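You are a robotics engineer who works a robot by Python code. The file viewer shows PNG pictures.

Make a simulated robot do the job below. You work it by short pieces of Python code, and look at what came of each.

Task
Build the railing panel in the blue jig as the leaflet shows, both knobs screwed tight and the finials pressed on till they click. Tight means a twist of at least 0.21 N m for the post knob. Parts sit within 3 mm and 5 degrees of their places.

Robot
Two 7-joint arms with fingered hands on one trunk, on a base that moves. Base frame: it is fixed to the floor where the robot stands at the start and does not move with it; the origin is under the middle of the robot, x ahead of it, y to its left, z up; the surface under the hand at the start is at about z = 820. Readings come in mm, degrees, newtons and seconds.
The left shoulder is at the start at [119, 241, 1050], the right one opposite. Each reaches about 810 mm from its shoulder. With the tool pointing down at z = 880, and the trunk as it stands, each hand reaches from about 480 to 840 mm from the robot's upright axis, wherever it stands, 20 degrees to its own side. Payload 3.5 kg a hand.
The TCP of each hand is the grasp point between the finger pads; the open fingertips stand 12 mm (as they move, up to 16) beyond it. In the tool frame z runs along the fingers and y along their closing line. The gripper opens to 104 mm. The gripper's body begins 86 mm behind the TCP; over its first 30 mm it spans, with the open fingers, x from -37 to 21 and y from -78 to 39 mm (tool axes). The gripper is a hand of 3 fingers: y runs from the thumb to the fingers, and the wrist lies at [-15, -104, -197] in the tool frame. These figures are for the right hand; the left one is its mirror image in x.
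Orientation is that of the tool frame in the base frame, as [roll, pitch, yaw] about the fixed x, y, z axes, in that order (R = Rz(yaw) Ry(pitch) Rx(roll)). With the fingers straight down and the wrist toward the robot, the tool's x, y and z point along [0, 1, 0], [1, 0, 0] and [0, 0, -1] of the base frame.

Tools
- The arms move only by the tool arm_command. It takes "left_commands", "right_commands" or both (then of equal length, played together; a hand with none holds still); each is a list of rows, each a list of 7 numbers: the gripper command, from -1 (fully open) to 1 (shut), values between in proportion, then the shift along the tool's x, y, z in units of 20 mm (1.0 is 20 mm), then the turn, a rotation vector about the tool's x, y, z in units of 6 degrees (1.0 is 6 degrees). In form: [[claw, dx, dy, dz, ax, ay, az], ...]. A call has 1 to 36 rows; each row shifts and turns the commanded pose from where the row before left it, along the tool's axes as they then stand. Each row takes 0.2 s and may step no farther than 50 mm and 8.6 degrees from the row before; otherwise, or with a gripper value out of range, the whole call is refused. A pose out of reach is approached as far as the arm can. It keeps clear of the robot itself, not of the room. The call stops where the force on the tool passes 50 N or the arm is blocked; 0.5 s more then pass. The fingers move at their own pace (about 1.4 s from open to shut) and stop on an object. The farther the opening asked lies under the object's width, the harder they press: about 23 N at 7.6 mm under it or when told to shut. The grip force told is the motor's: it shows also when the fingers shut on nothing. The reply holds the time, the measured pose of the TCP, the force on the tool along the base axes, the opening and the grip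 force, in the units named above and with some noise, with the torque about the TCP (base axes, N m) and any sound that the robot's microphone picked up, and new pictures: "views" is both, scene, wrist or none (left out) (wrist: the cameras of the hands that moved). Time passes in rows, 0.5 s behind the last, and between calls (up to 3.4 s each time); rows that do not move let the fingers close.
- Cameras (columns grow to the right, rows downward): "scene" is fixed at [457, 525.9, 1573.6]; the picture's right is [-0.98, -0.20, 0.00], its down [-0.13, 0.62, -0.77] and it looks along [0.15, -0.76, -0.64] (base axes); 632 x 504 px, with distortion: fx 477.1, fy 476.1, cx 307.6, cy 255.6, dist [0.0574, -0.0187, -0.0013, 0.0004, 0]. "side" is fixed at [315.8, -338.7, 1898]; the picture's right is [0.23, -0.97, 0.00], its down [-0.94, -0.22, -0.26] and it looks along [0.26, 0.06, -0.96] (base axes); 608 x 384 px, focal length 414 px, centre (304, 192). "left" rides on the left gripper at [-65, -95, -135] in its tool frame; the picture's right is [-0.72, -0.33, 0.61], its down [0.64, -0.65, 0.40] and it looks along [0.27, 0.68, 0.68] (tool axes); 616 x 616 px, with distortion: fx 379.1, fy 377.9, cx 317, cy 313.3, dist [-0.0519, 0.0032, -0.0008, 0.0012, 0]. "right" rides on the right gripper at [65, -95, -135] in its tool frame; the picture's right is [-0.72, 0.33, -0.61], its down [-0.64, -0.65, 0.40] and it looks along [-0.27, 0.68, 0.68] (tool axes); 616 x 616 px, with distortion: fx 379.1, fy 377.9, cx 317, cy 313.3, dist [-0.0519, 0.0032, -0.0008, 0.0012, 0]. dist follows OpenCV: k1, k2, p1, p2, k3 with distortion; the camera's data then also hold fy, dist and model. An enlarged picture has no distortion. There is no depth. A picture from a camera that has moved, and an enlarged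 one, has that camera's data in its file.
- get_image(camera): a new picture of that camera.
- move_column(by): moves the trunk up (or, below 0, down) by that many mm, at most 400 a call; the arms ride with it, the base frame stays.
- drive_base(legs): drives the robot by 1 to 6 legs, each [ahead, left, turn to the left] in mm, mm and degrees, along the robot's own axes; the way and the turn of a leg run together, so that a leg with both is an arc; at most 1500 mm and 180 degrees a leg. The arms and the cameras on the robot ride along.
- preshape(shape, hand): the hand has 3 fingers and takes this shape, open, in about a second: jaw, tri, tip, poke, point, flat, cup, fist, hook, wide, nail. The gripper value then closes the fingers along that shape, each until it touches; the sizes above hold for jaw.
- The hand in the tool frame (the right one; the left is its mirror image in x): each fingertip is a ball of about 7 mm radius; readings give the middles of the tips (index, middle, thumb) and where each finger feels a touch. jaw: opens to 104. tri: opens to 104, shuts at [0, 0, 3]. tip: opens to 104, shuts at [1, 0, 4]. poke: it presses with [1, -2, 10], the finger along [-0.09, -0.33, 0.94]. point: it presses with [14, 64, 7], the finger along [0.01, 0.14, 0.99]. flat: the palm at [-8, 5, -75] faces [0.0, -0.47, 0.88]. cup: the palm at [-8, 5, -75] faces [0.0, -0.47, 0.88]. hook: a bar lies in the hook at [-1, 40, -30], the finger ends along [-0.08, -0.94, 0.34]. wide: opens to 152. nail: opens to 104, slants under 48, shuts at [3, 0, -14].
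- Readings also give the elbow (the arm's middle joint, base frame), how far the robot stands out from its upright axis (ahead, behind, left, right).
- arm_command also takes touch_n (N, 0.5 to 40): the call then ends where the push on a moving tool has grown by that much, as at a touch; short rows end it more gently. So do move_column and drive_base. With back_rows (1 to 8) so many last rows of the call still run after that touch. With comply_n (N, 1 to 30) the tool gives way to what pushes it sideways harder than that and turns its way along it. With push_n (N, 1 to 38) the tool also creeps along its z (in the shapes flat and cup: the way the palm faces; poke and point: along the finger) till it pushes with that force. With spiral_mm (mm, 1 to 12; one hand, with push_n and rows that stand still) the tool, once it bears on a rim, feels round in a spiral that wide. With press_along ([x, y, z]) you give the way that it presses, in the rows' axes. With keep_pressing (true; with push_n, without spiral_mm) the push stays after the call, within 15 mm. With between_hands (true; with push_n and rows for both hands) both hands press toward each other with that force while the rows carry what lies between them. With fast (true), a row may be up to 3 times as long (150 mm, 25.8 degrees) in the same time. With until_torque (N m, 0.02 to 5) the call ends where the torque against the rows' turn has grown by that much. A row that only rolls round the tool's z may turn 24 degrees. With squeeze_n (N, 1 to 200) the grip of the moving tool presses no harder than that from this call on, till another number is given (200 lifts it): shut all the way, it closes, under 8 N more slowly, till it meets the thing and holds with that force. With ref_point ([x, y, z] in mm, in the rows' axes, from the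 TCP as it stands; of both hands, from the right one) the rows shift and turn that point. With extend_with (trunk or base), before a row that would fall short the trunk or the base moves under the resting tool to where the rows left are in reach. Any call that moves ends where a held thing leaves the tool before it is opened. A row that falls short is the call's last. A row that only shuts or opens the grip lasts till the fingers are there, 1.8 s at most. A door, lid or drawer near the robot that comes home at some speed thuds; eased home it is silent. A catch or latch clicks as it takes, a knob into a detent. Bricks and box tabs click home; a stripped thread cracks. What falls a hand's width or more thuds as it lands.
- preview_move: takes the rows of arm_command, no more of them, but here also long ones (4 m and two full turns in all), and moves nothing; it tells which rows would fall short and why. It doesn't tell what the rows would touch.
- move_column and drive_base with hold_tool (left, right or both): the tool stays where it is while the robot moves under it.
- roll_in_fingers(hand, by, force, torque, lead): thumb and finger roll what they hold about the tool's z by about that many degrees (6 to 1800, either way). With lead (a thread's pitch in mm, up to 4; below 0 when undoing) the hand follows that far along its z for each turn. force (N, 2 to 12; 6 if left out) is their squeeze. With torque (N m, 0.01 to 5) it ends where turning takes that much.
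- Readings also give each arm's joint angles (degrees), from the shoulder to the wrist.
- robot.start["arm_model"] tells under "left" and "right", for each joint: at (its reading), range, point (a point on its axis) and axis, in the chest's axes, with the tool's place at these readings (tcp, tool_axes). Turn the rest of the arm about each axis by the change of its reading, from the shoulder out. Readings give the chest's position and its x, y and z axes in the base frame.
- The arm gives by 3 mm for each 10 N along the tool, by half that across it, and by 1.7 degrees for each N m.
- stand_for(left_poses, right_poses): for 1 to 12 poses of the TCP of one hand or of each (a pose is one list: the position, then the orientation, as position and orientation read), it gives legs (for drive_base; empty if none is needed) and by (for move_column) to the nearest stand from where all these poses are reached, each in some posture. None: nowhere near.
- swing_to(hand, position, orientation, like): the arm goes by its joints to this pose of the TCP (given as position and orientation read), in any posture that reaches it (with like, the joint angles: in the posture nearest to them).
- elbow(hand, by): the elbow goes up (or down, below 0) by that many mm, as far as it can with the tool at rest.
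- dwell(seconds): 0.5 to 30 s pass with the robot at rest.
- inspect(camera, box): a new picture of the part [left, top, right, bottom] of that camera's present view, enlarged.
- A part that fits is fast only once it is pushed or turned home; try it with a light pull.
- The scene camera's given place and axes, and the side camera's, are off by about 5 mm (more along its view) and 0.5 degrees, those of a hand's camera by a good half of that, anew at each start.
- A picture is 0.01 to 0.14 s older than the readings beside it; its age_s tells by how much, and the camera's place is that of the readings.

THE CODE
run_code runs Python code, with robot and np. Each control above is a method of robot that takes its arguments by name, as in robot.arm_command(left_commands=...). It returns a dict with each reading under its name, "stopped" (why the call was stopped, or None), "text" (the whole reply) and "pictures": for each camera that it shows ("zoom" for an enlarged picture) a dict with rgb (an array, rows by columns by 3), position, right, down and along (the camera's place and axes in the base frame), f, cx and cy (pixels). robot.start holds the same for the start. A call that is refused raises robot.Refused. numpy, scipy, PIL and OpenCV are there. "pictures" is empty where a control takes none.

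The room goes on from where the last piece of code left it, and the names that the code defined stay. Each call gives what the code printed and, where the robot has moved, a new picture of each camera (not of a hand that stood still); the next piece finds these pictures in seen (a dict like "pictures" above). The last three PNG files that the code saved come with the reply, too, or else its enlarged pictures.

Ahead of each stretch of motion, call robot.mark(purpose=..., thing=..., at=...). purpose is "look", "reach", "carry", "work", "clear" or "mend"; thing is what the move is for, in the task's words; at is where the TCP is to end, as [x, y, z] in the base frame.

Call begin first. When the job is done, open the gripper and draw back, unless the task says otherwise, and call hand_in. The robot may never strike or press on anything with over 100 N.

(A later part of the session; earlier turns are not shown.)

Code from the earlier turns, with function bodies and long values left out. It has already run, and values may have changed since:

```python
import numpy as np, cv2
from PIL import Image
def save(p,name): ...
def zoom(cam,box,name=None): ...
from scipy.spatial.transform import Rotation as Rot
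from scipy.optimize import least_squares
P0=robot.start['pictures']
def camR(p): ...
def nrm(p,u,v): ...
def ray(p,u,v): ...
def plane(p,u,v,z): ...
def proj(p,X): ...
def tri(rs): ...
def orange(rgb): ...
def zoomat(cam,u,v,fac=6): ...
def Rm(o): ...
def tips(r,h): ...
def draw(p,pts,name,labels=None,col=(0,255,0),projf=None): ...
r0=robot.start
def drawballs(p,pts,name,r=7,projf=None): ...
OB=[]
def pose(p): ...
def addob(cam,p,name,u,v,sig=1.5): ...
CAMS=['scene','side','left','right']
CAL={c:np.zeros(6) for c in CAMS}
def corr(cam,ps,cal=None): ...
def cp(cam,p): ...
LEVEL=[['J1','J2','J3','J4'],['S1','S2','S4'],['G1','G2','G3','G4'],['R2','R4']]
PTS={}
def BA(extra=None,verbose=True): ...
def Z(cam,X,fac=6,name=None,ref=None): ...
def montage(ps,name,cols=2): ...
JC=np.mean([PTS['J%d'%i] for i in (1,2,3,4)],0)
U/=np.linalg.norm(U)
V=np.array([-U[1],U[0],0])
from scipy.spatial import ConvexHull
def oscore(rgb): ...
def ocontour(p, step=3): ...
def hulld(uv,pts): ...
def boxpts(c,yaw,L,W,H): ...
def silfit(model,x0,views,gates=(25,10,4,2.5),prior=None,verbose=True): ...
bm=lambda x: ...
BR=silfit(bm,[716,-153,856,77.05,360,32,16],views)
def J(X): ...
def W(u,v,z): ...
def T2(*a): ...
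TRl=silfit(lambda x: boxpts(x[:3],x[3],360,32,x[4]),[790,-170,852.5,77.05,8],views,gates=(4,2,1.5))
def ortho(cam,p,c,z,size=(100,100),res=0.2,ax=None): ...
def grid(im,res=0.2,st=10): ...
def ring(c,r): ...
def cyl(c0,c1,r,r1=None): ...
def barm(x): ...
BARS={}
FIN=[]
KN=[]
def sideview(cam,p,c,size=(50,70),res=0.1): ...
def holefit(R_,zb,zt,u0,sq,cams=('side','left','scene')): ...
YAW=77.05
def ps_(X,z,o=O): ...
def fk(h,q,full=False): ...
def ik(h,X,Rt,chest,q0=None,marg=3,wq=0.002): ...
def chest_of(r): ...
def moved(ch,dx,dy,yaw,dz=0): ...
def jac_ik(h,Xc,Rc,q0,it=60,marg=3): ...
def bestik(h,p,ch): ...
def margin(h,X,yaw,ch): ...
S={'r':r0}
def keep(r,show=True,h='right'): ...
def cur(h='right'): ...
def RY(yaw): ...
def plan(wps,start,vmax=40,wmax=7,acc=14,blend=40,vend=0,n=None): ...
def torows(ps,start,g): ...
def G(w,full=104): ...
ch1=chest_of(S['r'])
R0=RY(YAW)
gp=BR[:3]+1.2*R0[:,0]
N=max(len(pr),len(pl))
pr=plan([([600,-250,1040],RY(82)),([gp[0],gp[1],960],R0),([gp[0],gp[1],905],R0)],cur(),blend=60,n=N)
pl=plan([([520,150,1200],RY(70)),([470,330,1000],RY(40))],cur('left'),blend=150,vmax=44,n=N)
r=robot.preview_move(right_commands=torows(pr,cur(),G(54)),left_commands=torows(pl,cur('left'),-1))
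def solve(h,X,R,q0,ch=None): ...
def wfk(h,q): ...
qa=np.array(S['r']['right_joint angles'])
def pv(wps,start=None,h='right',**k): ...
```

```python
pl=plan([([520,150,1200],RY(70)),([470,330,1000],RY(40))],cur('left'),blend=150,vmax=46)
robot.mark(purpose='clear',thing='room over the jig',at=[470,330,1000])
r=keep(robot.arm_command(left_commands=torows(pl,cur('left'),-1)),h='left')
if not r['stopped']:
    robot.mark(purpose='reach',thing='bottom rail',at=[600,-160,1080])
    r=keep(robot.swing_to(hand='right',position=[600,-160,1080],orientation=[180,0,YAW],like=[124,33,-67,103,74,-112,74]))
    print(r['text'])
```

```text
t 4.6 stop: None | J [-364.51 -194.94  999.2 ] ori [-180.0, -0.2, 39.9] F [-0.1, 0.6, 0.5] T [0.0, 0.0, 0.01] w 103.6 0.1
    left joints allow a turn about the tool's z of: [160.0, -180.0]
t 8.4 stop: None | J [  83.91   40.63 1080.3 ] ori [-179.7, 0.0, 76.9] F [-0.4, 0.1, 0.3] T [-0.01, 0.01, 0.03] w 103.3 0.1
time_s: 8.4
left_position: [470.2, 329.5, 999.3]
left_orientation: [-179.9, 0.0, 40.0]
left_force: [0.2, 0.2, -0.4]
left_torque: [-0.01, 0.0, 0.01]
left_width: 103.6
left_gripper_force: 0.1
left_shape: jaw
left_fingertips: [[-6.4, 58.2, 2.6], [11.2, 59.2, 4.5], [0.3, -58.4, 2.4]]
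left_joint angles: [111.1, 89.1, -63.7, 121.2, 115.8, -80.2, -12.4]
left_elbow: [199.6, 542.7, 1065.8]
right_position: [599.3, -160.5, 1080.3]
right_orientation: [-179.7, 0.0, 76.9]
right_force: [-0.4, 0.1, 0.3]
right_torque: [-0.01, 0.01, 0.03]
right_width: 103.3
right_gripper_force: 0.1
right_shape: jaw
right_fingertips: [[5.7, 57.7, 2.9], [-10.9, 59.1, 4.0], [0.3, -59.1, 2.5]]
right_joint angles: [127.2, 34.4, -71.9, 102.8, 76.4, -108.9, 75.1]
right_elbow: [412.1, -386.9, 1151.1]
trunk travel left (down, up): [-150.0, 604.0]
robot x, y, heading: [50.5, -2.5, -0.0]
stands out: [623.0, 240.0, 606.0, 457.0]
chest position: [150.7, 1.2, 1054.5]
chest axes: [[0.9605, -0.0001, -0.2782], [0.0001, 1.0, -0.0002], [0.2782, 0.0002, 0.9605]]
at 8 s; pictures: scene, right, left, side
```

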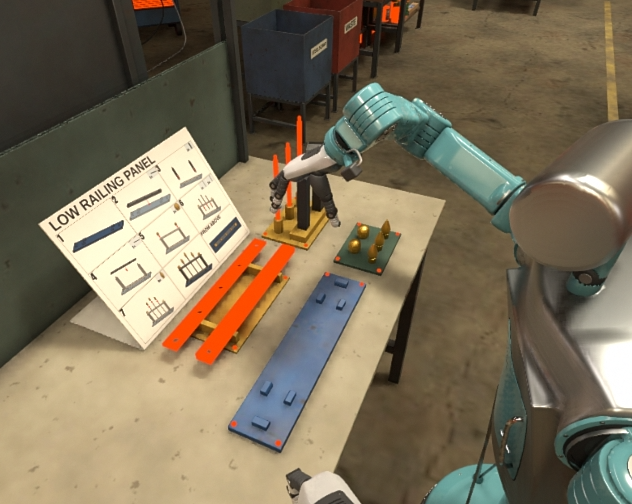

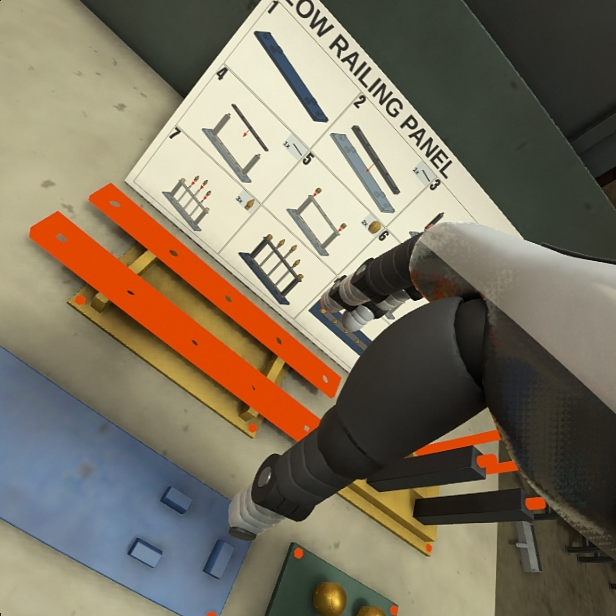

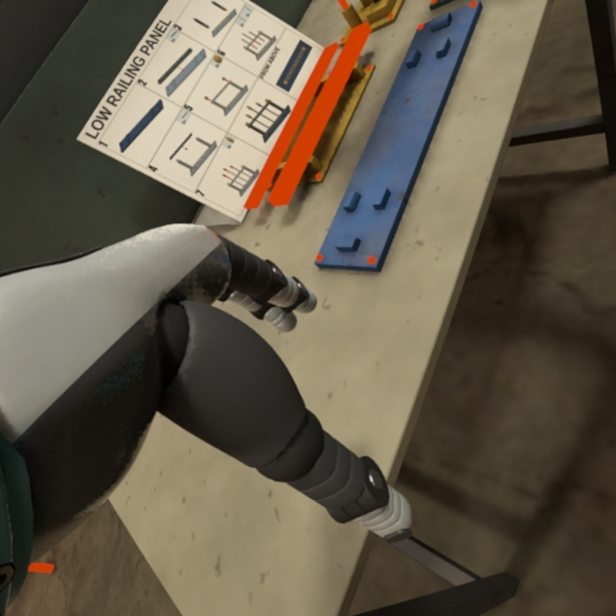

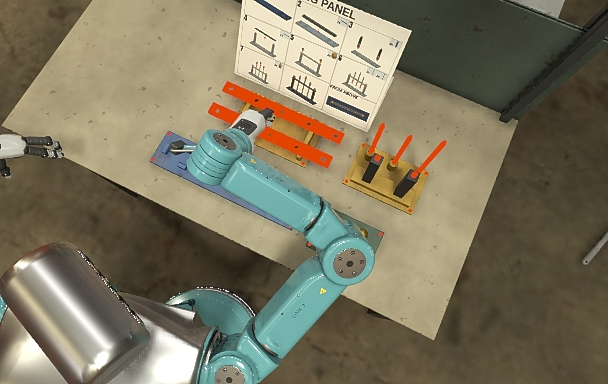

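```python
BOLTS=['J1','J2','J3','J4','R2','R4','S1','S2','S4','G1','G2','G3','G4']
VIEWS={}   # id -> dict(cam,pose,obs{name:(xy,sig)},tcp)
for c in CAMS: VIEWS[c+'0']=dict(cam=c,pose=pose(P0[c]),obs={},r=r0)
for cam,ps,n,xy,s in OB: VIEWS[cam+'0']['obs'][n]=(xy,s)
TIPOBS={h:{n:VIEWS[h+'0']['obs'].pop(n) for n in list(VIEWS[h+'0']['obs']) if n[0]=='T'} for h in('left','right')}
def bolts(cam,p0=None,maxd=25):
    p0=p0 or robot.get_image(camera=cam)['pictures'][cam]; q0=cp(cam,p0); out={}
    for n in BOLTS:
        X=PTS[n]; dep=(X-q0['position'])@q0['along']
        if dep<50: continue
        c=(X-q0['position'])@camR(q0).T
        if np.abs(c[:2]/c[2]).max()>0.9: continue
        u,v=proj(q0,X)
        if not(8<u<608 and 8<v<608): continue
        fac=float(np.clip(dep/60,2,6))
        p=zoomat(cam,u,v,fac); q=cp(cam,p); uv=proj(q,X)
        m=orange(p['rgb']).astype(np.uint8); k,lab,st,cen=cv2.connectedComponentsWithStats(m)
        ea=ConvexHull(proj(q,cyl(X-[0,0,1.2],X+[0,0,1.2],4.6))).volume
        c=[(np.linalg.norm(cen[i]-uv),i) for i in range(1,k) if 0.75*ea<st[i,4]<1.3*ea]
        if c and min(c)[0]<maxd*p['f']/dep/4:
            i=min(c)[1]; out[n]=(nrm(p,*cen[i]),0.12/379)
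    return p0,out
def addview(cam):
    p0,o=bolts(cam); vid=cam+str(len(VIEWS)); VIEWS[vid]=dict(cam=cam,pose=pose(p0),obs=o,r=dict(S['r'])); print(vid,list(o)); return vid
NOM={'right':np.array([65,-95,-135.]),'left':np.array([-65,-95,-135.])}
def nomR(h):
    s=1 if h=='right' else -1
    return camR(dict(right=[-0.7203,s*0.3243,-s*0.6132],down=[-s*0.6394,-0.6533,0.4053],along=[-s*0.2696,0.6841,0.6777]))
def tcp_meas(r,h,ps=None):
    """mean of the independent readings of the TCP"""
    X=[np.array(r[h+'_position'],float)];R=[Rm(r[h+'_orientation'])]
    if ps is not None:
        Rt=ps['R'].T@nomR(h); R.append(Rt); Rt=Rot.from_matrix(R).mean().as_matrix(); X.append(ps['position']-Rt@NOM[h])
    return np.mean(X,0),Rot.from_matrix(R).mean().as_matrix()
def BA2(verbose=True):
    vs=list(VIEWS); hv=[v for v in vs if VIEWS[v]['cam'] in NOM]
    base={}
    for v in vs:
        d=VIEWS[v];c=d['cam']
        if c in NOM:
            X,R=tcp_meas(d['r'],c,d['pose']); base[v]=(X,R)
    sg={'scene':[4,4,7,.4,.4,.4],'side':[4,4,7,.4,.4,.4],'left':[2,2,3,.25,.25,.25],'right':[2,2,3,.25,.25,.25]}
    x0=np.concatenate([CAL[c] for c in CAMS]+[PTS[n] for n in BOLTS]+[VIEWS[v].get('nu',np.zeros(6)) for v in hv]); nb=24+3*len(BOLTS)
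    def un(x): return {c:x[6*i:6*i+6] for i,c in enumerate(CAMS)},{n:x[24+3*i:27+3*i] for i,n in enumerate(BOLTS)},{v:x[nb+6*i:nb+6*i+6] for i,v in enumerate(hv)}
    def tcp(v,nu): return base[v][0]+nu[v][:3],Rot.from_rotvec(np.radians(nu[v][3:])).as_matrix()@base[v][1]
    def f(x):
        cal,pt,nu=un(x); r=[]
        fx={}
        for h,t in (('left','TL'),('right','TR')):
            X,R=tcp(h+'0',nu)
            for i in range(3): fx[t+str(i)]=X+R@np.array(r0[h+'_fingertips'][i])
        allp={**pt,**fx}
        for v in vs:
            d=VIEWS[v];c=d['cam']; ob=d['obs']
            if c in NOM:
                X,R=tcp(v,nu); ps=dict(position=X+R@NOM[c],R=nomR(c)@R.T)
                r.append(nu[v]/np.array([.6,.6,.6,.08,.08,.08]))
                if v==c+'0': ob={**ob,**TIPOBS[c]}
            else: ps=d['pose']
            if not ob: continue
            o,R=corr(c,ps,cal); C=(np.array([allp[n] for n in ob])-o)@R.T
            r.append(((C[:,:2]/C[:,2:]-np.array([a[0] for a in ob.values()]))/np.array([a[1] for a in ob.values()])[:,None]).ravel())
        for c in CAMS: r.append(cal[c]/np.array(sg[c]))
        for L in LEVEL:
            z=np.array([pt[n][2] for n in L]); r.append((z-z.mean())/0.05)
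        r.append([(np.linalg.norm(pt[a]-pt[b])-l)/0.15 for a,b,l in (('J1','J3',414),('J2','J4',414))])
        return np.concatenate(r)
    s=least_squares(f,x0,loss='soft_l1',f_scale=2); cal,pt,nu=un(s.x)
    CAL.update({c:cal[c].copy() for c in CAMS}); PTS.update({n:pt[n].copy() for n in pt})
    for v in hv: VIEWS[v]['nu']=nu[v].copy(); VIEWS[v]['tcp']=tcp(v,nu)
    sd=np.sqrt(np.diag(np.linalg.pinv(s.jac.T@s.jac)))
    if verbose:
        for i,c in enumerate(CAMS): print(c,CAL[c],sd[6*i:6*i+6])
        jc=np.mean([pt['J%d'%i] for i in (1,2,3,4)],0); u=pt['J3']+pt['J4']-pt['J1']-pt['J2']
        print('JC',jc,sd[24:27],'yaw',np.degrees(np.arctan2(-u[1],-u[0])),'cost',s.cost,len(s.fun))
        for v in hv[-4:]: print(v,nu[v])
addview('left');addview('right');BA2()
```

```text
left4 ['J1', 'J2', 'J3', 'R2', 'R4', 'S1', 'S2']
right5 ['R2', 'R4', 'S4', 'G1']
Traceback (most recent call last):
  File "code30", line 78, in <module>
    addview('left');addview('right');BA2()
                                     ~~~^^
  File "code30", line 69, in BA2
    s=least_squares(f,x0,loss='soft_l1',f_scale=2); cal,pt,nu=un(s.x)
  File "code30", line 62, in f
    o,R=corr(c,ps,cal); C=(np.array([allp[n] for n in ob])-o)@R.T
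                                     ~~~~^^^
KeyError: 'S3'
at 8 s; pictures: 207_zoom.png, 208_zoom.png, 209_zoom.png
```

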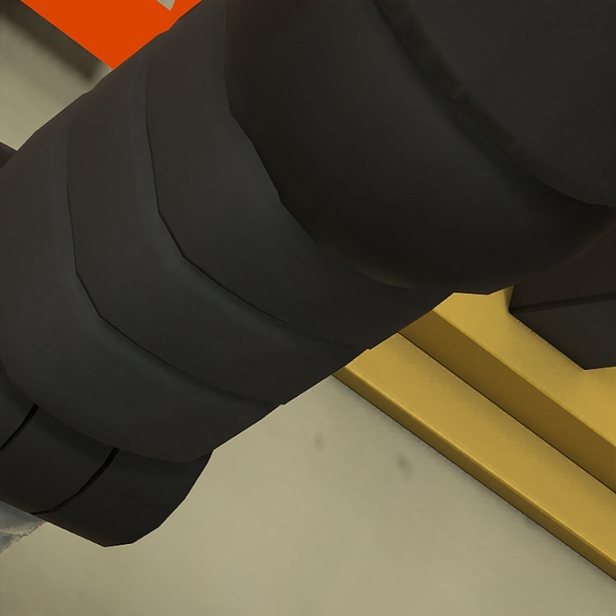

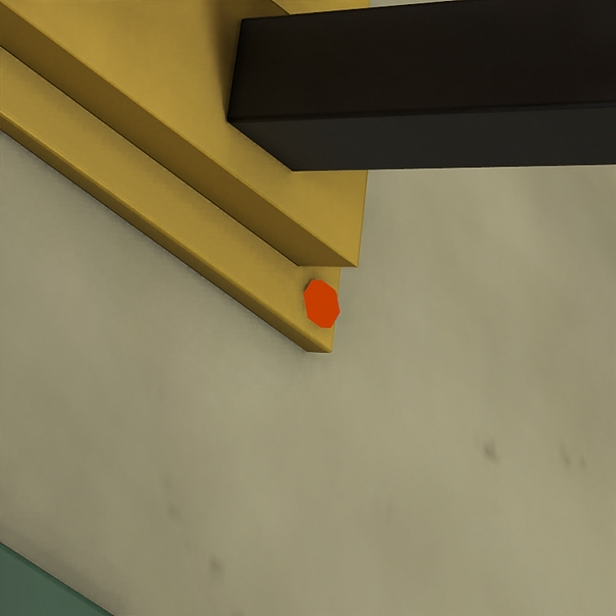

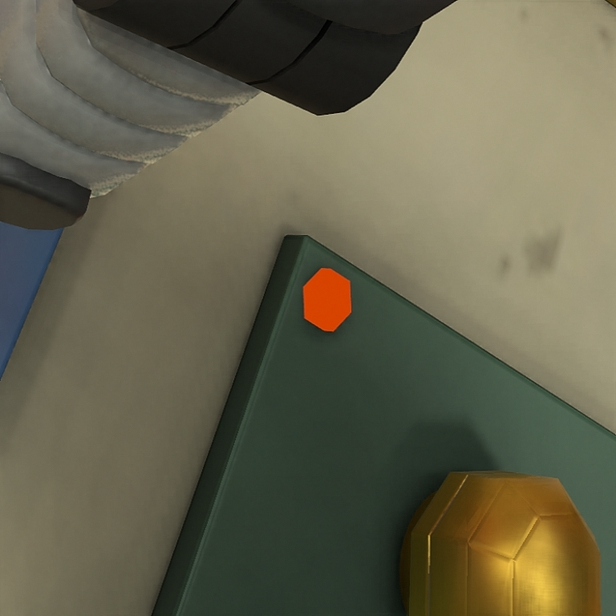

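```python
VIEWS['side0']['obs'].pop('S3')
OLD=dict(JC=JC.copy(),U=U.copy(),V=V.copy(),CAL={c:CAL[c].copy() for c in CAL})
LOC={'BR':J(BR[:3]),'TR':J(TRl[:3]),**{k:J(BARS[k][:3]) for k in BARS},**{'f%d'%(i+1):J(FIN[i]) for i in range(3)},**{'k%d'%(i+1):J(KN[i]) for i in range(2)}}
BA2()
blank=np.zeros((8,8,3),np.uint8)
def quiet(): Image.fromarray(blank).save('q.png')
quiet()
```

```text
scene [-2.64  2.36 -2.18  0.48 -0.31 -0.09] [1.52 1.35 1.1  0.08 0.1  0.08]
side [ 0.82  3.24  3.54  0.54  0.01 -0.11] [2.46 3.46 1.38 0.18 0.13 0.09]
left [-1.57 -0.74 -1.44 -0.08 -0.22  0.  ] [0.8  0.75 1.02 0.09 0.11 0.09]
right [-0.84  0.71 -0.48 -0.29  0.21 -0.08] [0.74 0.76 1.06 0.11 0.1  0.09]
JC [577.79 -68.96 833.07] [0.83 0.72 0.92] yaw 77.02593276532582 cost 14.047978017568713 181
left0 [-0.66 -0.22 -0.12 -0.03  0.07 -0.  ]
right0 [ 0.41  0.34  0.21 -0.04 -0.04 -0.05]
left4 [ 0.22 -0.57  0.46 -0.04 -0.05 -0.01]
right5 [-0.02  0.4  -0.49  0.08  0.01  0.09]
at 8 s; pictures: q.png
```

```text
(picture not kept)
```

```python
def reframe():
    global JC,U,V,YAW,R0,DZ
    JC=np.mean([PTS['J%d'%i] for i in (1,2,3,4)],0)
    U=(PTS['J3']+PTS['J4']-PTS['J1']-PTS['J2']);U[2]=0;U/=np.linalg.norm(U);V=np.array([-U[1],U[0],0])
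    YAW=float(np.degrees(np.arctan2(-U[1],-U[0]))); R0=RY(YAW); DZ=JC[2]-832.14
def J(X): 
    X=np.array(X,float); d=X-JC; return np.array([d@U,d@V,X[2]-DZ])
def W(u,v=None,z=None):
    if v is None: u,v,z=u
    X=JC+u*U+v*V; X[2]=z+DZ; return X
reframe()
CMD={'right':(np.array([600,-160,1080.]),RY(77.05)),'left':(np.array([470,330,1000.]),RY(40))}
GR={'right':-1,'left':-1}
def go(wps,g=None,h='right',tail=0,kw=None,show=True,**k):
    g=GR[h] if g is None else g
    ps=plan(wps,CMD[h],**k) if wps else []
    ps=ps+[ps[-1] if ps else CMD[h]]*tail
    gg=g(len(ps)) if callable(g) else g
    rows=torows(ps,CMD[h],gg)
    r=keep(robot.arm_command(**{h+'_commands':rows},**(kw or {})),show,h)
    GR[h]=rows[-1][0]
    CMD[h]=ps[-1] if not r['stopped'] else cur(h)
    if show: print('    rows',len(rows),'cmd',J(CMD[h][0]),'q',r[h+'_joint angles'],'tips',r[h+'_fingertips'])
    return r
def mark(p,t,X): robot.mark(purpose=p,thing=t,at=[round(float(v),1) for v in X])
gp=LOC['BR']+[-1.2,0,0]
mark('reach','bottom rail',W(gp[0],gp[1],862))
r=go([(W(gp[0],gp[1],950),R0),(W(gp[0],gp[1],892),R0)],g=G(52),blend=50)
addview('right');BA2();reframe();print(J(VIEWS[list(VIEWS)[-1]]['tcp'][0]));quiet()
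```

```text
t 10.7 stop: None | J [ 48.25 152.85 891.77] ori [-179.8, -0.1, 77.0] F [-0.8, 0.0, 0.0] T [0.0, 0.02, 0.0] w 51.9 0.1
    right joints allow a turn about the tool's z of: [80.0, -110.0]
    rows 9 cmd [ 48.85 152.3  892.  ] q [108.8, 30.0, -85.8, 89.2, 57.1, -84.0, 72.7] tips [[6.3, 32.9, 4.6], [-10.4, 33.6, 3.9], [-0.4, -34.0, 2.8]]
right6 ['R2', 'R4', 'S1']
scene [-2.59  2.36 -2.17  0.49 -0.31 -0.08] [1.49 1.33 1.1  0.08 0.09 0.08]
side [ 0.5   3.12  3.42  0.55 -0.01 -0.11] [2.4  3.43 1.36 0.18 0.12 0.08]
left [-1.49 -0.76 -1.48 -0.07 -0.23  0.  ] [0.8  0.74 1.01 0.08 0.1  0.08]
right [-0.78  0.42 -0.54 -0.24  0.21 -0.1 ] [0.65 0.7  1.01 0.09 0.08 0.08]
JC [577.64 -68.95 832.91] [0.76 0.7  0.9 ] yaw 77.02837085642385 cost 15.02178106717118 193
right0 [ 0.27  0.31  0.16 -0.04 -0.04 -0.02]
left4 [ 0.15 -0.58  0.45 -0.04 -0.04 -0.01]
right5 [-0.07  0.33 -0.77  0.08  0.02  0.13]
right6 [ 0.27  0.06  0.3  -0.   -0.01 -0.06]
[ 49.61 152.44 892.62]
at 11 s; pictures: scene, right, side, q.png
```

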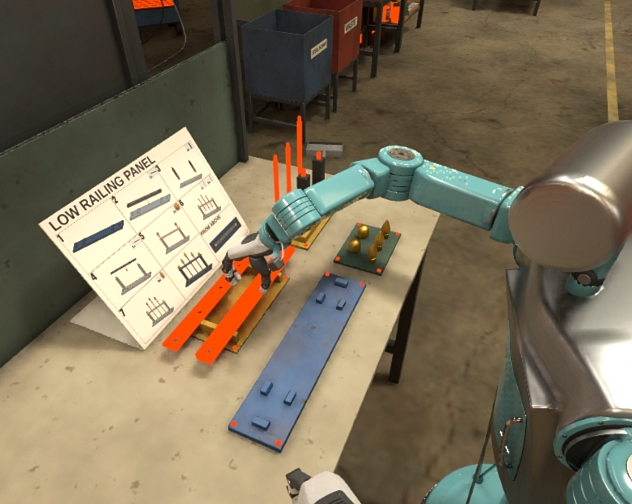

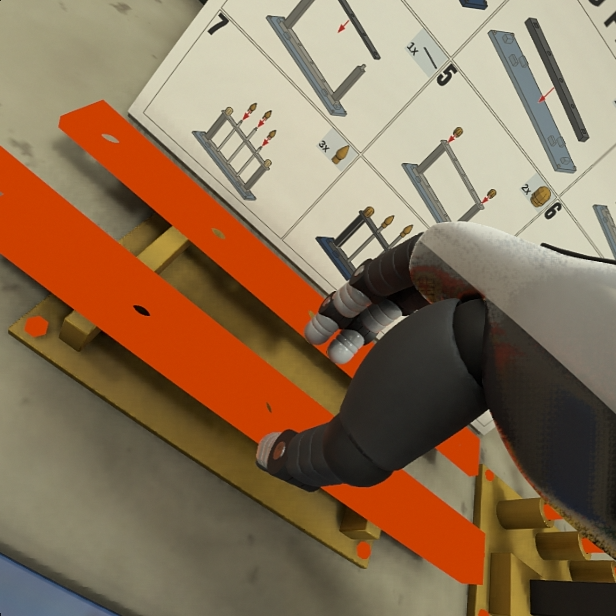

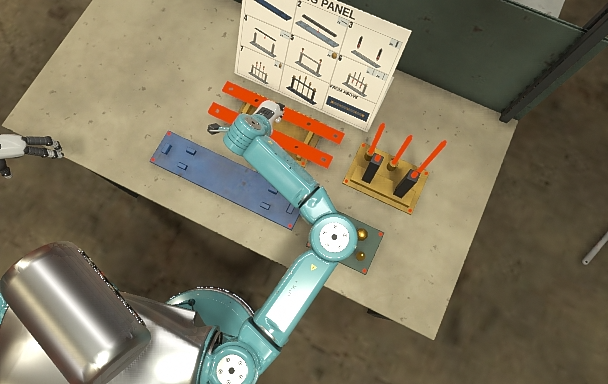

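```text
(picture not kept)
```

```python
mark('reach','bottom rail',W(gp[0],gp[1],862))
r=go([(W(gp[0],gp[1],862),R0)],acc=8)
if not r['stopped']:
    r=go([],g=1,tail=1)
    print(r['text'])
```

```text
t 12.0 stop: None | J [ 48.17 151.95 861.93] ori [-179.8, -0.1, 77.0] F [0.9, 0.1, 0.1] T [0.01, -0.02, 0.01] w 51.9 0.1
    right joints allow a turn about the tool's z of: [80.0, -110.0]
    rows 4 cmd [ 48.85 152.3  862.  ] q [105.6, 30.2, -87.8, 89.7, 54.3, -81.1, 74.7] tips [[6.3, 32.9, 4.6], [-10.4, 33.6, 3.9], [-0.4, -34.0, 2.8]]
t 13.6 stop: None | J [ 48.7  153.2  862.43] ori [-179.7, -0.1, 77.0] F [-1.1, 0.5, 0.3] T [0.01, -0.02, 0.0] w 27.9 23.0
    left_mean force: [0.05, 0.03, -0.21]
    right_mean force: [-0.14, 0.18, 0.21]
    right_touch: [[6.2, 14.9, 3.3], [-11.1, 14.9, 3.3], [-0.3, -16.7, 2.5]]
    right joints allow a turn about the tool's z of: [80.0, -110.0]
    rows 1 cmd [ 48.85 152.3  862.  ] q [105.6, 30.2, -87.8, 89.7, 54.3, -81.1, 74.8] tips [[6.5, 19.4, 3.7], [-11.1, 19.6, 2.2], [-0.4, -21.9, 3.6]]
time_s: 13.6
left_position: [470.1, 329.3, 999.2]
left_orientation: [-179.9, 0.0, 40.0]
left_force: [-0.1, 0.1, 0.3]
left_mean force: [0.05, 0.03, -0.21]
left_torque: [0.0, -0.03, -0.01]
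left_width: 103.6
left_gripper_force: 0.0
left_shape: jaw
left_fingertips: [[-6.4, 58.2, 2.6], [11.2, 59.2, 4.5], [0.3, -58.4, 2.4]]
left_joint angles: [110.8, 89.1, -63.9, 121.2, 115.7, -79.9, -12.6]
left_elbow: [198.6, 541.4, 1067.6]
right_position: [716.0, -150.8, 863.2]
right_orientation: [-179.7, -0.1, 77.0]
right_force: [-1.1, 0.5, 0.3]
right_mean force: [-0.14, 0.18, 0.21]
right_torque: [0.01, -0.02, 0.0]
right_width: 27.9
right_gripper_force: 23.0
right_shape: jaw
right_fingertips: [[6.5, 19.4, 3.7], [-11.1, 19.6, 2.2], [-0.4, -21.9, 3.6]]
right_touch: [[6.2, 14.9, 3.3], [-11.1, 14.9, 3.3], [-0.3, -16.7, 2.5]]
right_joint angles: [105.6, 30.2, -87.8, 89.7, 54.3, -81.1, 74.8]
right_elbow: [442.2, -365.0, 1047.8]
right joints allow a turn about the tool's z of: [80.0, -110.0]
trunk travel left (down, up): [-150.0, 604.0]
robot x, y, heading: [50.4, -2.5, -0.0]
stands out: [721.0, 240.0, 605.0, 432.0]
chest position: [150.0, 0.8, 1056.7]
chest axes: [[0.961, -0.0001, -0.2764], [0.0001, 1.0, 0.0], [0.2764, 0.0, 0.961]]
at 14 s; pictures: scene, right, side
```

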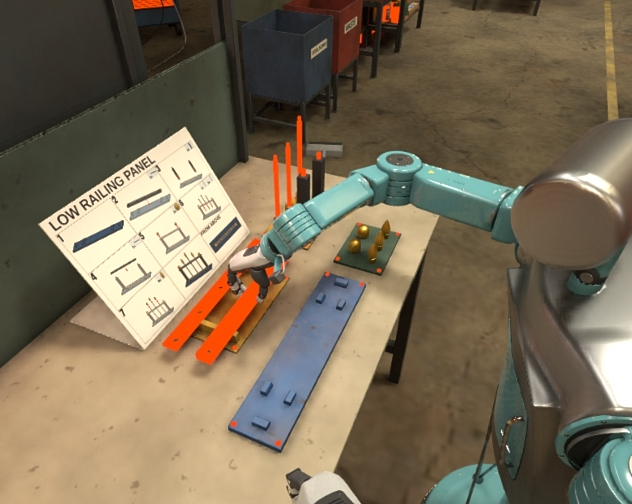

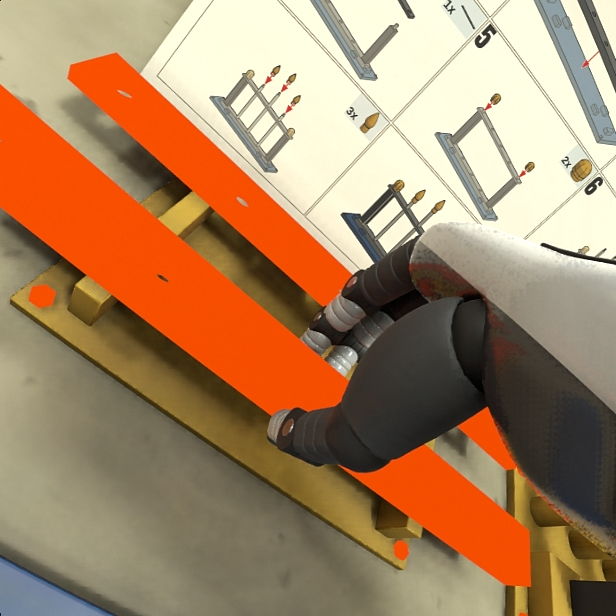

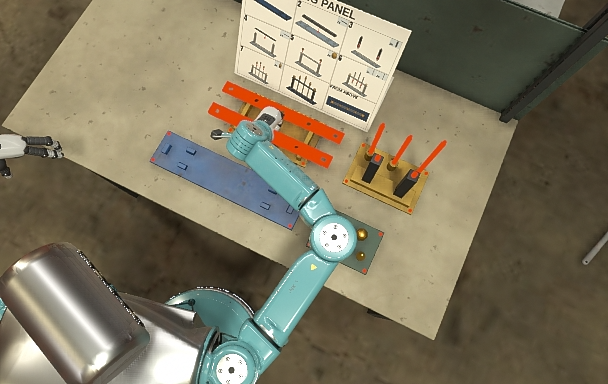

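```python
mark('carry','bottom rail',W(-1.2,0.9,844))
r=go([(W(gp[0],gp[1],900),R0),(W(-1.2,0.9,900),R0),(W(-1.2,0.9,864),R0)],blend=25,vmax=30,acc=8,tail=2)
def boxR(c,R,L,Wd,H):
    return np.array([np.array(c)+R@np.array([i*L/2,j*Wd/2,k*H/2]) for i in(-1,1) for j in(-1,1) for k in(-1,1)])
def Rj(rv):  # jig axes turned by rv (degrees, about u,v,z)
    B=np.stack([U,V,[0,0,1]],1); return B@Rot.from_rotvec(np.radians(rv)).as_matrix()
def ZZ(cam,X,fac=6):
    ref=robot.get_image(camera=cam)['pictures'][cam] if cam in NOM else None
    return Z(cam,X,fac,ref=ref)
def railfit(c,H,cams=('scene','side'),gates=(20,8,3,2)):
    vs=[(cam,ZZ(cam,W(c[0]+u,c[1],c[2]))) for cam in cams for u in (-165,165)]
    x=silfit(lambda x:boxR(W(x[:3]),Rj(x[3:]),360,32,H),[*c,0,0,0],vs,gates=gates)
    return x,vs
x,vs=railfit([0,0,858.5],16)
montage([v[1] for v in vs],'a.png')
```

```text
t 17.1 stop: None | J [ -0.64   1.66 862.43] ori [-179.7, -0.1, 77.0] F [0.1, 1.3, -12.8] T [0.02, -0.04, -0.01] w 23.1 23.2
    left_mean force: [-0.02, 0.01, -0.12]
    right_mean force: [0.04, 0.14, -13.19]
    right_touch: [[5.6, 14.9, 4.6], [-11.2, 14.8, 4.3], [-0.4, -17.3, 3.0]]
    right joints allow a turn about the tool's z of: [90.0, -240.0]
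    rows 13 cmd [ -1.2   0.9 864. ] q [106.5, 24.4, -88.1, 116.7, 55.2, -100.4, 101.4] tips [[6.5, 19.4, 3.7], [-11.1, 19.5, 4.5], [-1.4, -22.5, 2.9]]
fit [ -0.04   0.71 857.02  -0.37   1.34   0.65] rms 0.11 [234, 36, 174, 81]
at 17 s; pictures: scene, right, side, a.png
```

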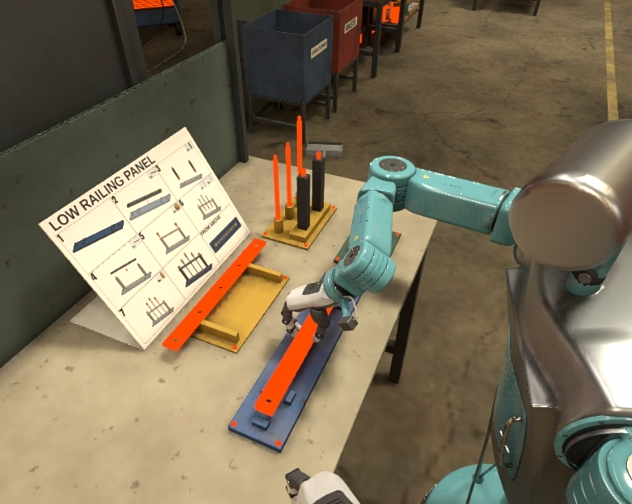

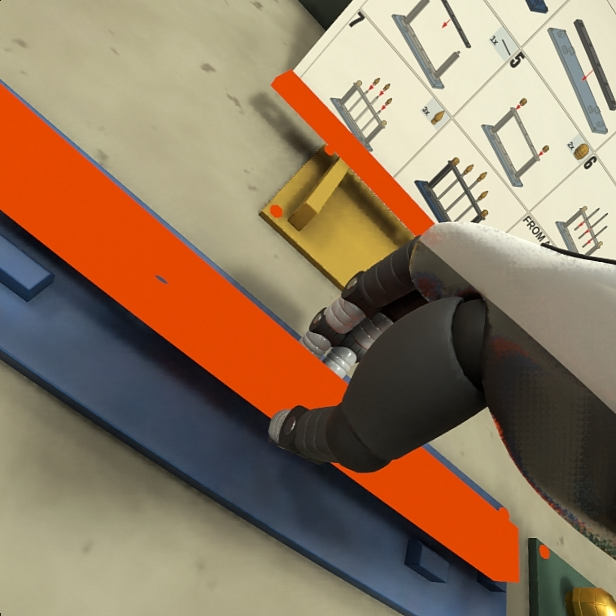

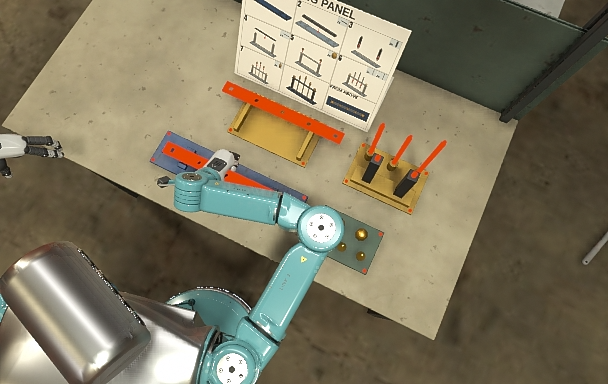

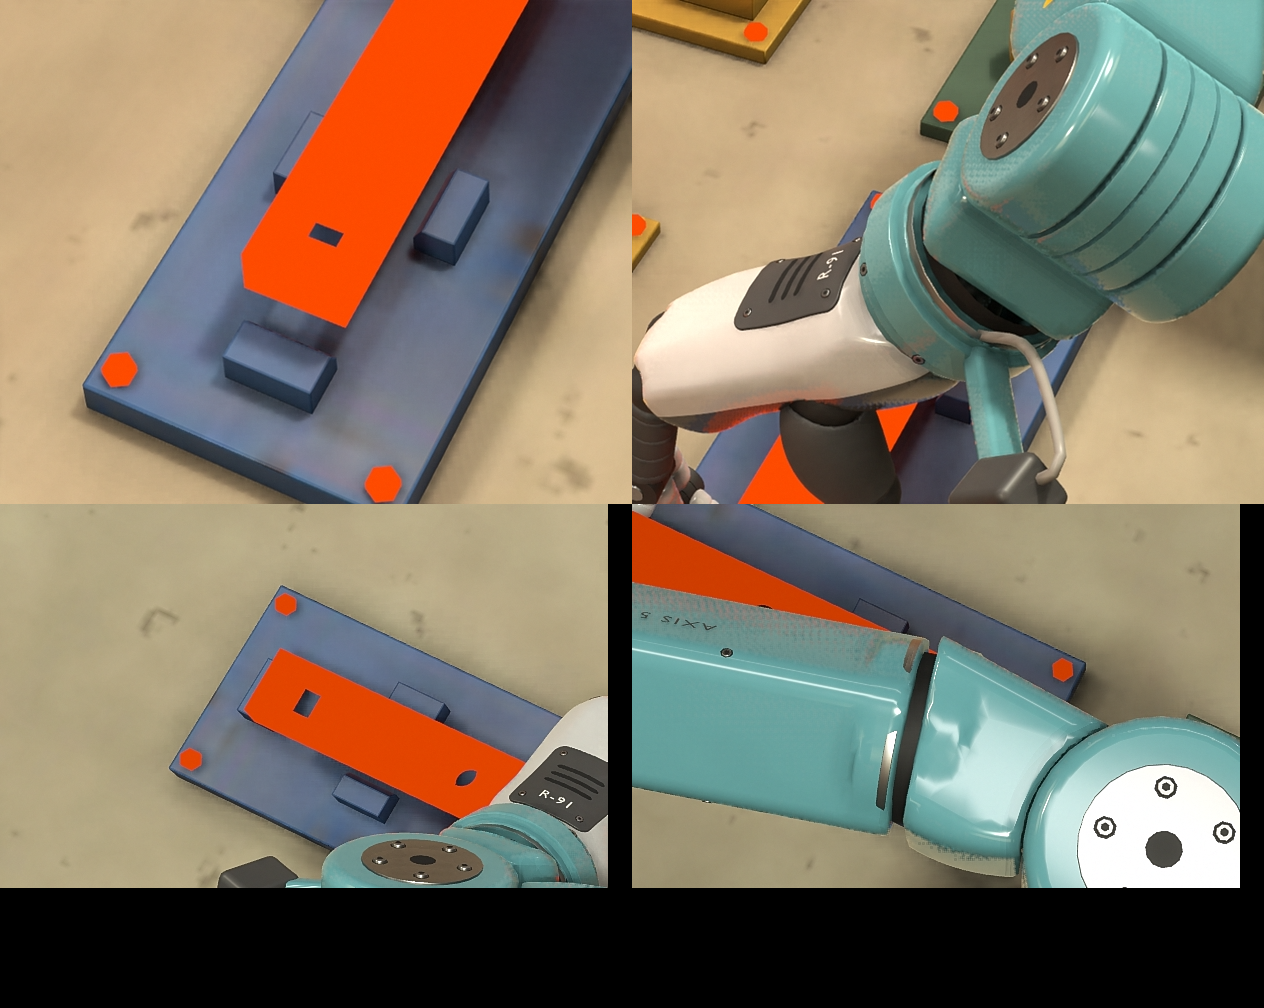

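```python
def fixpose(cmd,c,Rc,ct,Rt=None):
    """hand pose that takes a held thing from (c,Rc) to (ct,Rt)"""
    Rt=Rj([0,0,0]) if Rt is None else Rt
    D=Rt@Rc.T; return ct+D@(cmd[0]-c),D@cmd[1]
a=fixpose(CMD['right'],W(x[:3]),Rj(x[3:]),W(0,0,851.5)); b=fixpose(CMD['right'],W(x[:3]),Rj(x[3:]),W(0,0,834.5))
mark('carry','bottom rail',b[0])
r=go([a,b],blend=2,vmax=3.5,acc=3,kw=dict(touch_n=12))
x,vs=railfit([0,0,839],16)
montage([v[1] for v in vs],'a.png')
```

```text
t 19.0 stop: None | J [ -2.5   -0.1  845.23] ori [179.6, 1.0, 76.5] F [-1.2, -0.8, -5.5] T [0.0, 0.02, -0.02] w 23.4 23.3
    right_touch: [[5.6, 14.2, 3.1], [-11.2, 15.1, 3.5], [-1.1, -17.4, 3.0]]
    right joints allow a turn about the tool's z of: [90.0, -240.0]
    rows 8 cmd [ -1.32   0.16 841.45] q [105.7, 23.3, -90.7, 116.4, 53.2, -100.3, 103.1] tips [[6.5, 19.4, 3.7], [-11.1, 19.5, 4.5], [-1.4, -22.5, 2.9]]
fit [  1.08  -0.31 838.33   0.53   0.96   0.29] rms 0.52 [199, 31, 158, 73]
at 19 s; pictures: scene, right, side, a.png
```

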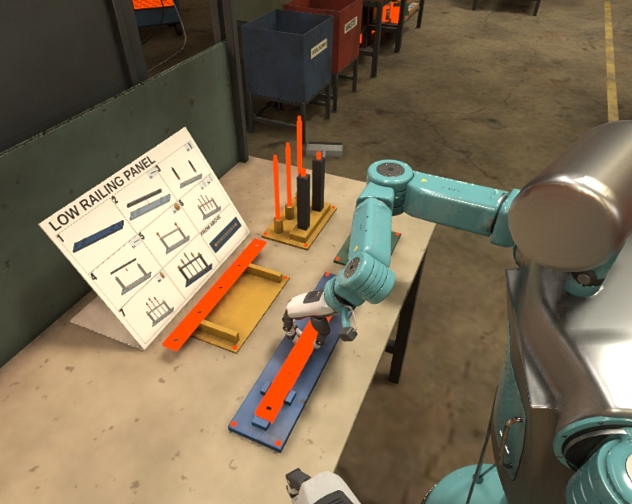

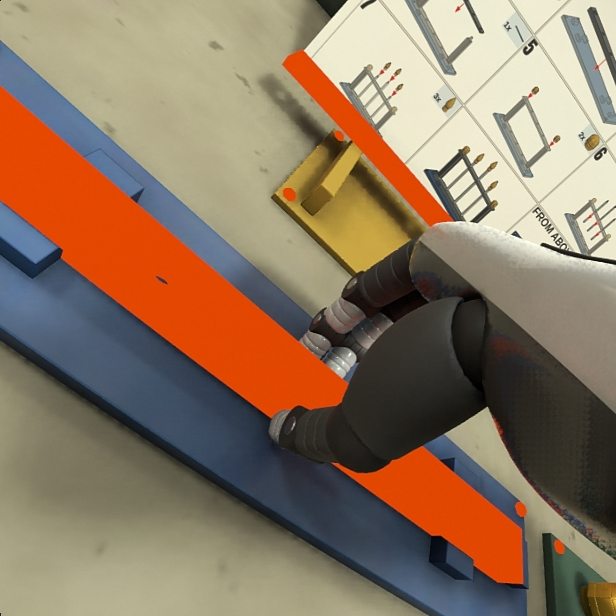

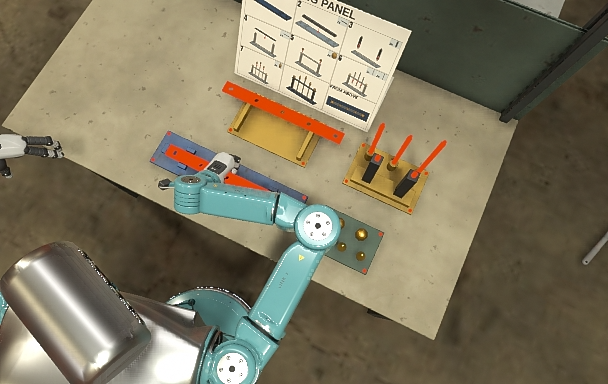

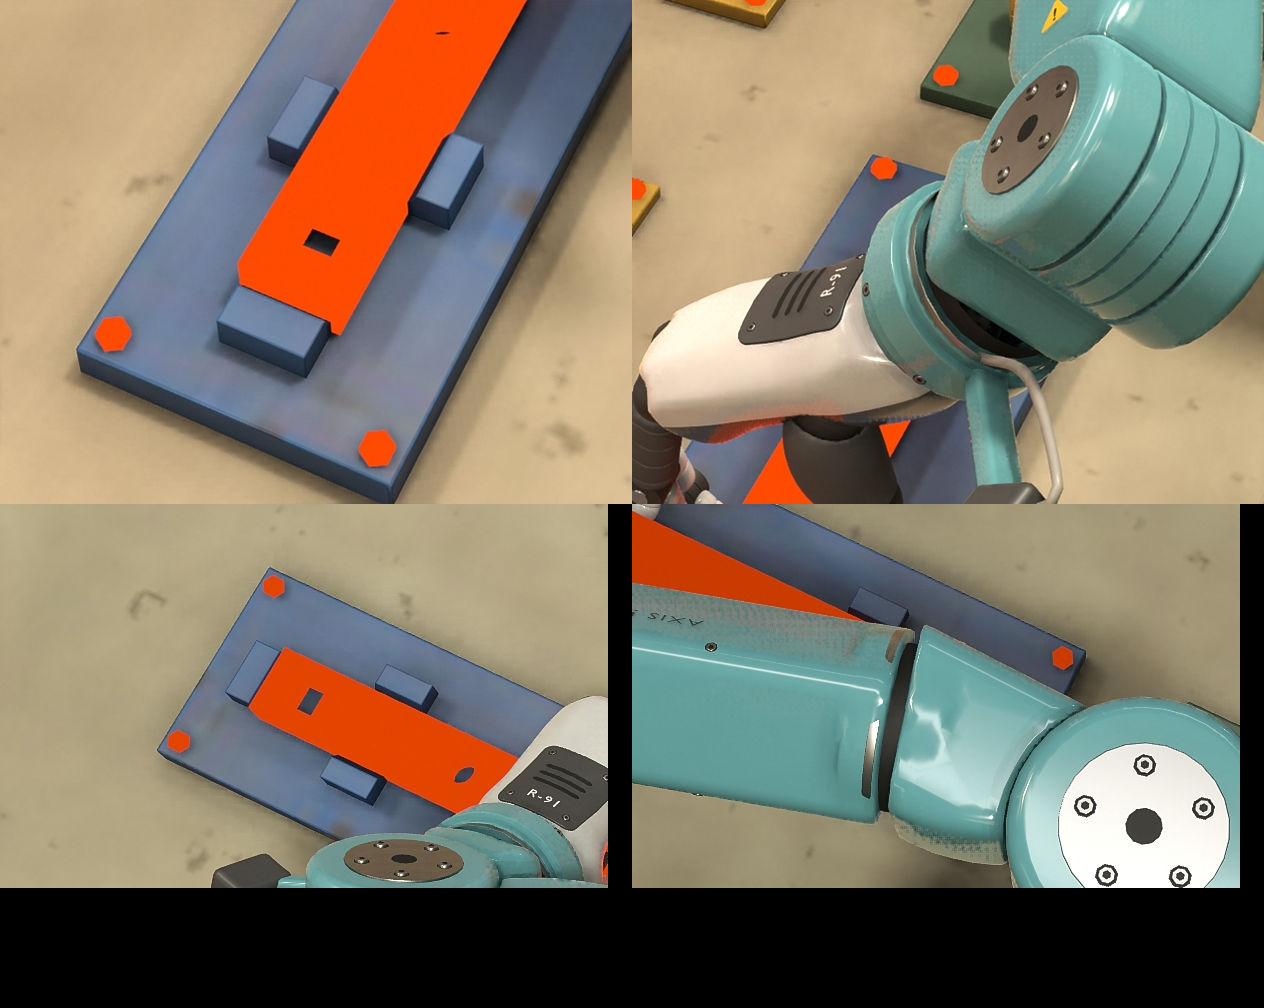

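```python
c=J(CMD['right'][0])
mark('clear','bottom rail',W(c[0],c[1],885))
r=go([(W(c[0],c[1],c[2]-0.8),CMD['right'][1])],g=1,n=1,show=False)
r=go([],g=G(42),tail=1)
r=go([(W(c[0]+3,c[1],885),R0)],acc=12)
p=ZZ('scene',W(0,0,930),4)
im=ortho('scene',p,W(c[0]+3,c[1],925),W(0,0,925)[2],(180,140),0.2,ax=(-V,np.array([0,0,1.])))
Image.fromarray(grid(im,0.2,10)).save('a.png')
```

```text
t 22.2 stop: None | J [ -1.08   0.43 846.43] ori [179.8, 1.1, 76.5] F [-0.1, 0.5, 0.4] T [0.02, -0.02, -0.01] w 40.5 0.0
    left_mean force: [0.12, 0.14, -0.08]
    right_mean force: [0.17, 0.13, -1.87]
    right joints allow a turn about the tool's z of: [90.0, -240.0]
    rows 1 cmd [ -1.32   0.16 840.65] q [105.7, 23.4, -90.5, 116.3, 53.4, -100.4, 102.8] tips [[5.4, 28.3, 4.1], [-11.9, 28.1, 4.6], [0.6, -29.4, 2.7]]
t 23.5 stop: None | J [  2.2    0.47 885.03] ori [179.8, 0.0, 77.0] F [0.4, 0.3, 0.1] T [-0.03, -0.03, -0.02] w 40.5 0.0
    right joints allow a turn about the tool's z of: [110.0, -240.0]
    rows 4 cmd [  1.68   0.16 885.  ] q [108.7, 24.7, -85.9, 117.1, 57.7, -102.2, 100.4] tips [[5.4, 28.3, 4.1], [-11.9, 28.1, 4.6], [0.6, -29.4, 2.7]]
at 24 s; pictures: scene, right, side, a.png
```

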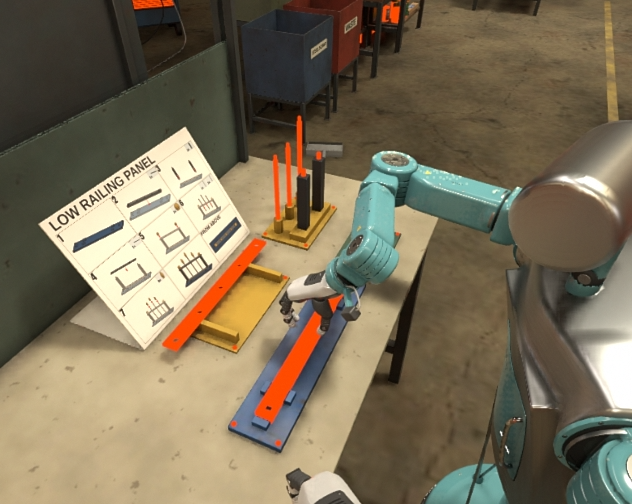

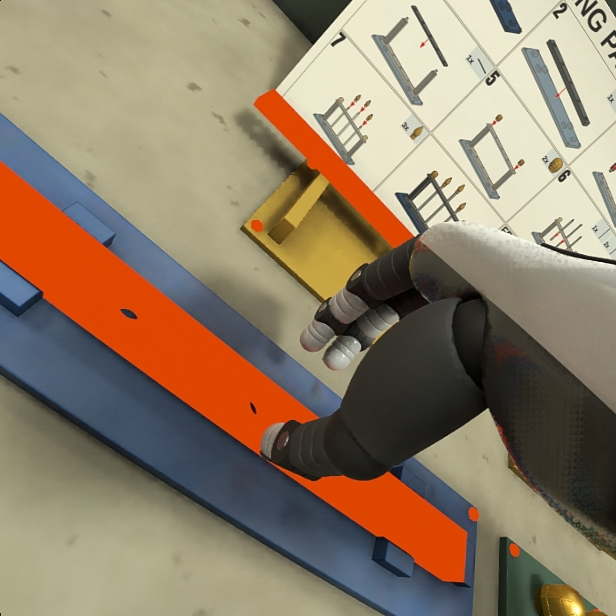

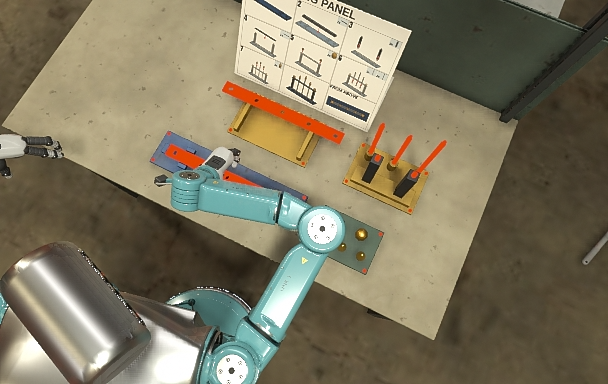

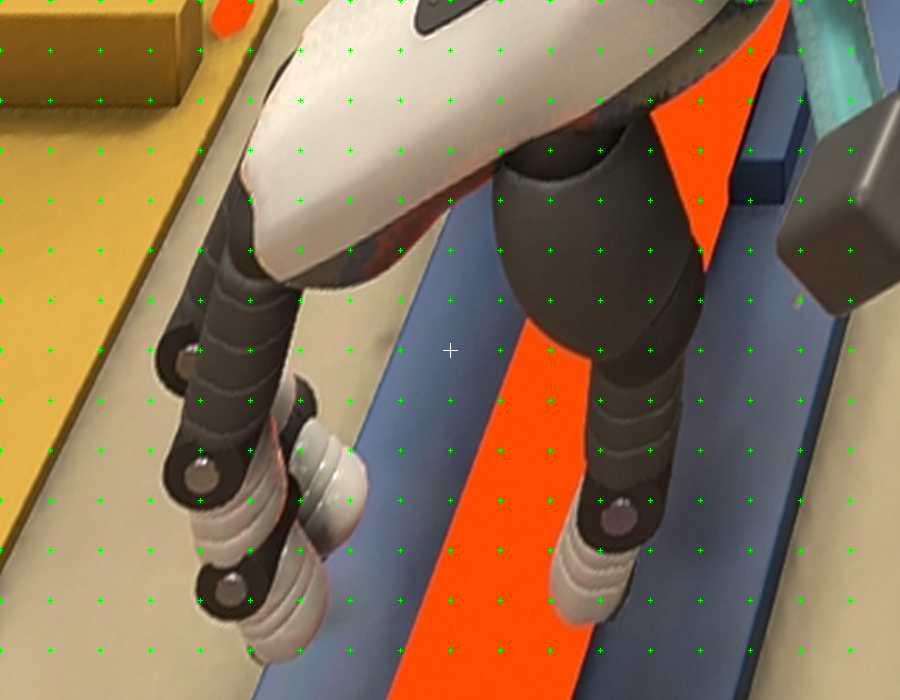

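```python
ch=chest_of(S['r'])
for k in ('p1','p2'):
    for y in (-13,77,167):
        for z in (980,1030):
            m,q=margin('right',W(*LOC[k][:2],z),y,ch); print(k,y,z,round(m),q.round())
for u in (-160,160):
    for y in (-13,77,167):
        m,q=margin('right',W(u,0,985),y,ch); print(u,y,round(m),q.round())
T0,Rt0=CMD['right']
pa=ZZ('scene',T0+25*V+[0,0,30],6); save(pa,'a.png')
pb=ZZ('side',T0+35*V+[0,0,30],6); save(pb,'b.png')
pc=zoom('right',[280,220,460,400],'c.png')
```

```text
p1 -13 980 11 [ 142.   34. -133.   65.   93. -104.  119.]
p1 -13 1030 8 [ 147.   29. -139.   58.   99. -105.  112.]
p1 77 980 38 [126.  68. -92.  92.  76. -77.  37.]
p1 77 1030 34 [134.  65. -94.  87.  80. -81.  34.]
p1 167 980 14 [ 127.   42. -116.   25.  144. -101.  -89.]
p1 167 1030 -8 [ 120.   40.  -55.   24.   93. -115.  -80.]
p2 -13 980 12 [ 141.   45. -130.   63.   83. -103.  109.]
p2 -13 1030 10 [ 147.   39. -137.   57.   89. -103.  103.]
p2 77 980 41 [127.  75. -91.  84.  80. -74.  22.]
p2 77 1030 34 [136.  71. -95.  78.  82. -80.  19.]
p2 167 980 -24 [ 113.   49.  -49.   26.   87. -115.  -91.]
p2 167 1030 -33 [ 126.   48.  -72.   20.  102. -114.  -90.]
-160 -13 -55 [ 133.  -23. -108.   40.  113. -115.  157.]
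-160 77 16 [128.  -7. -91.  75.  75. -95.  93.]
-160 167 31 [123.   8. -89.  71. 113. -62. -14.]
160 -13 11 [ 159.   17. -136.   99.  124. -101.  155.]
160 77 14 [ 124.   56.  -80.  130.   76. -100.   83.]
160 167 38 [123.  63. -85. 106. 122. -75. -32.]
at 24 s; pictures: a.png, b.png, c.png
```

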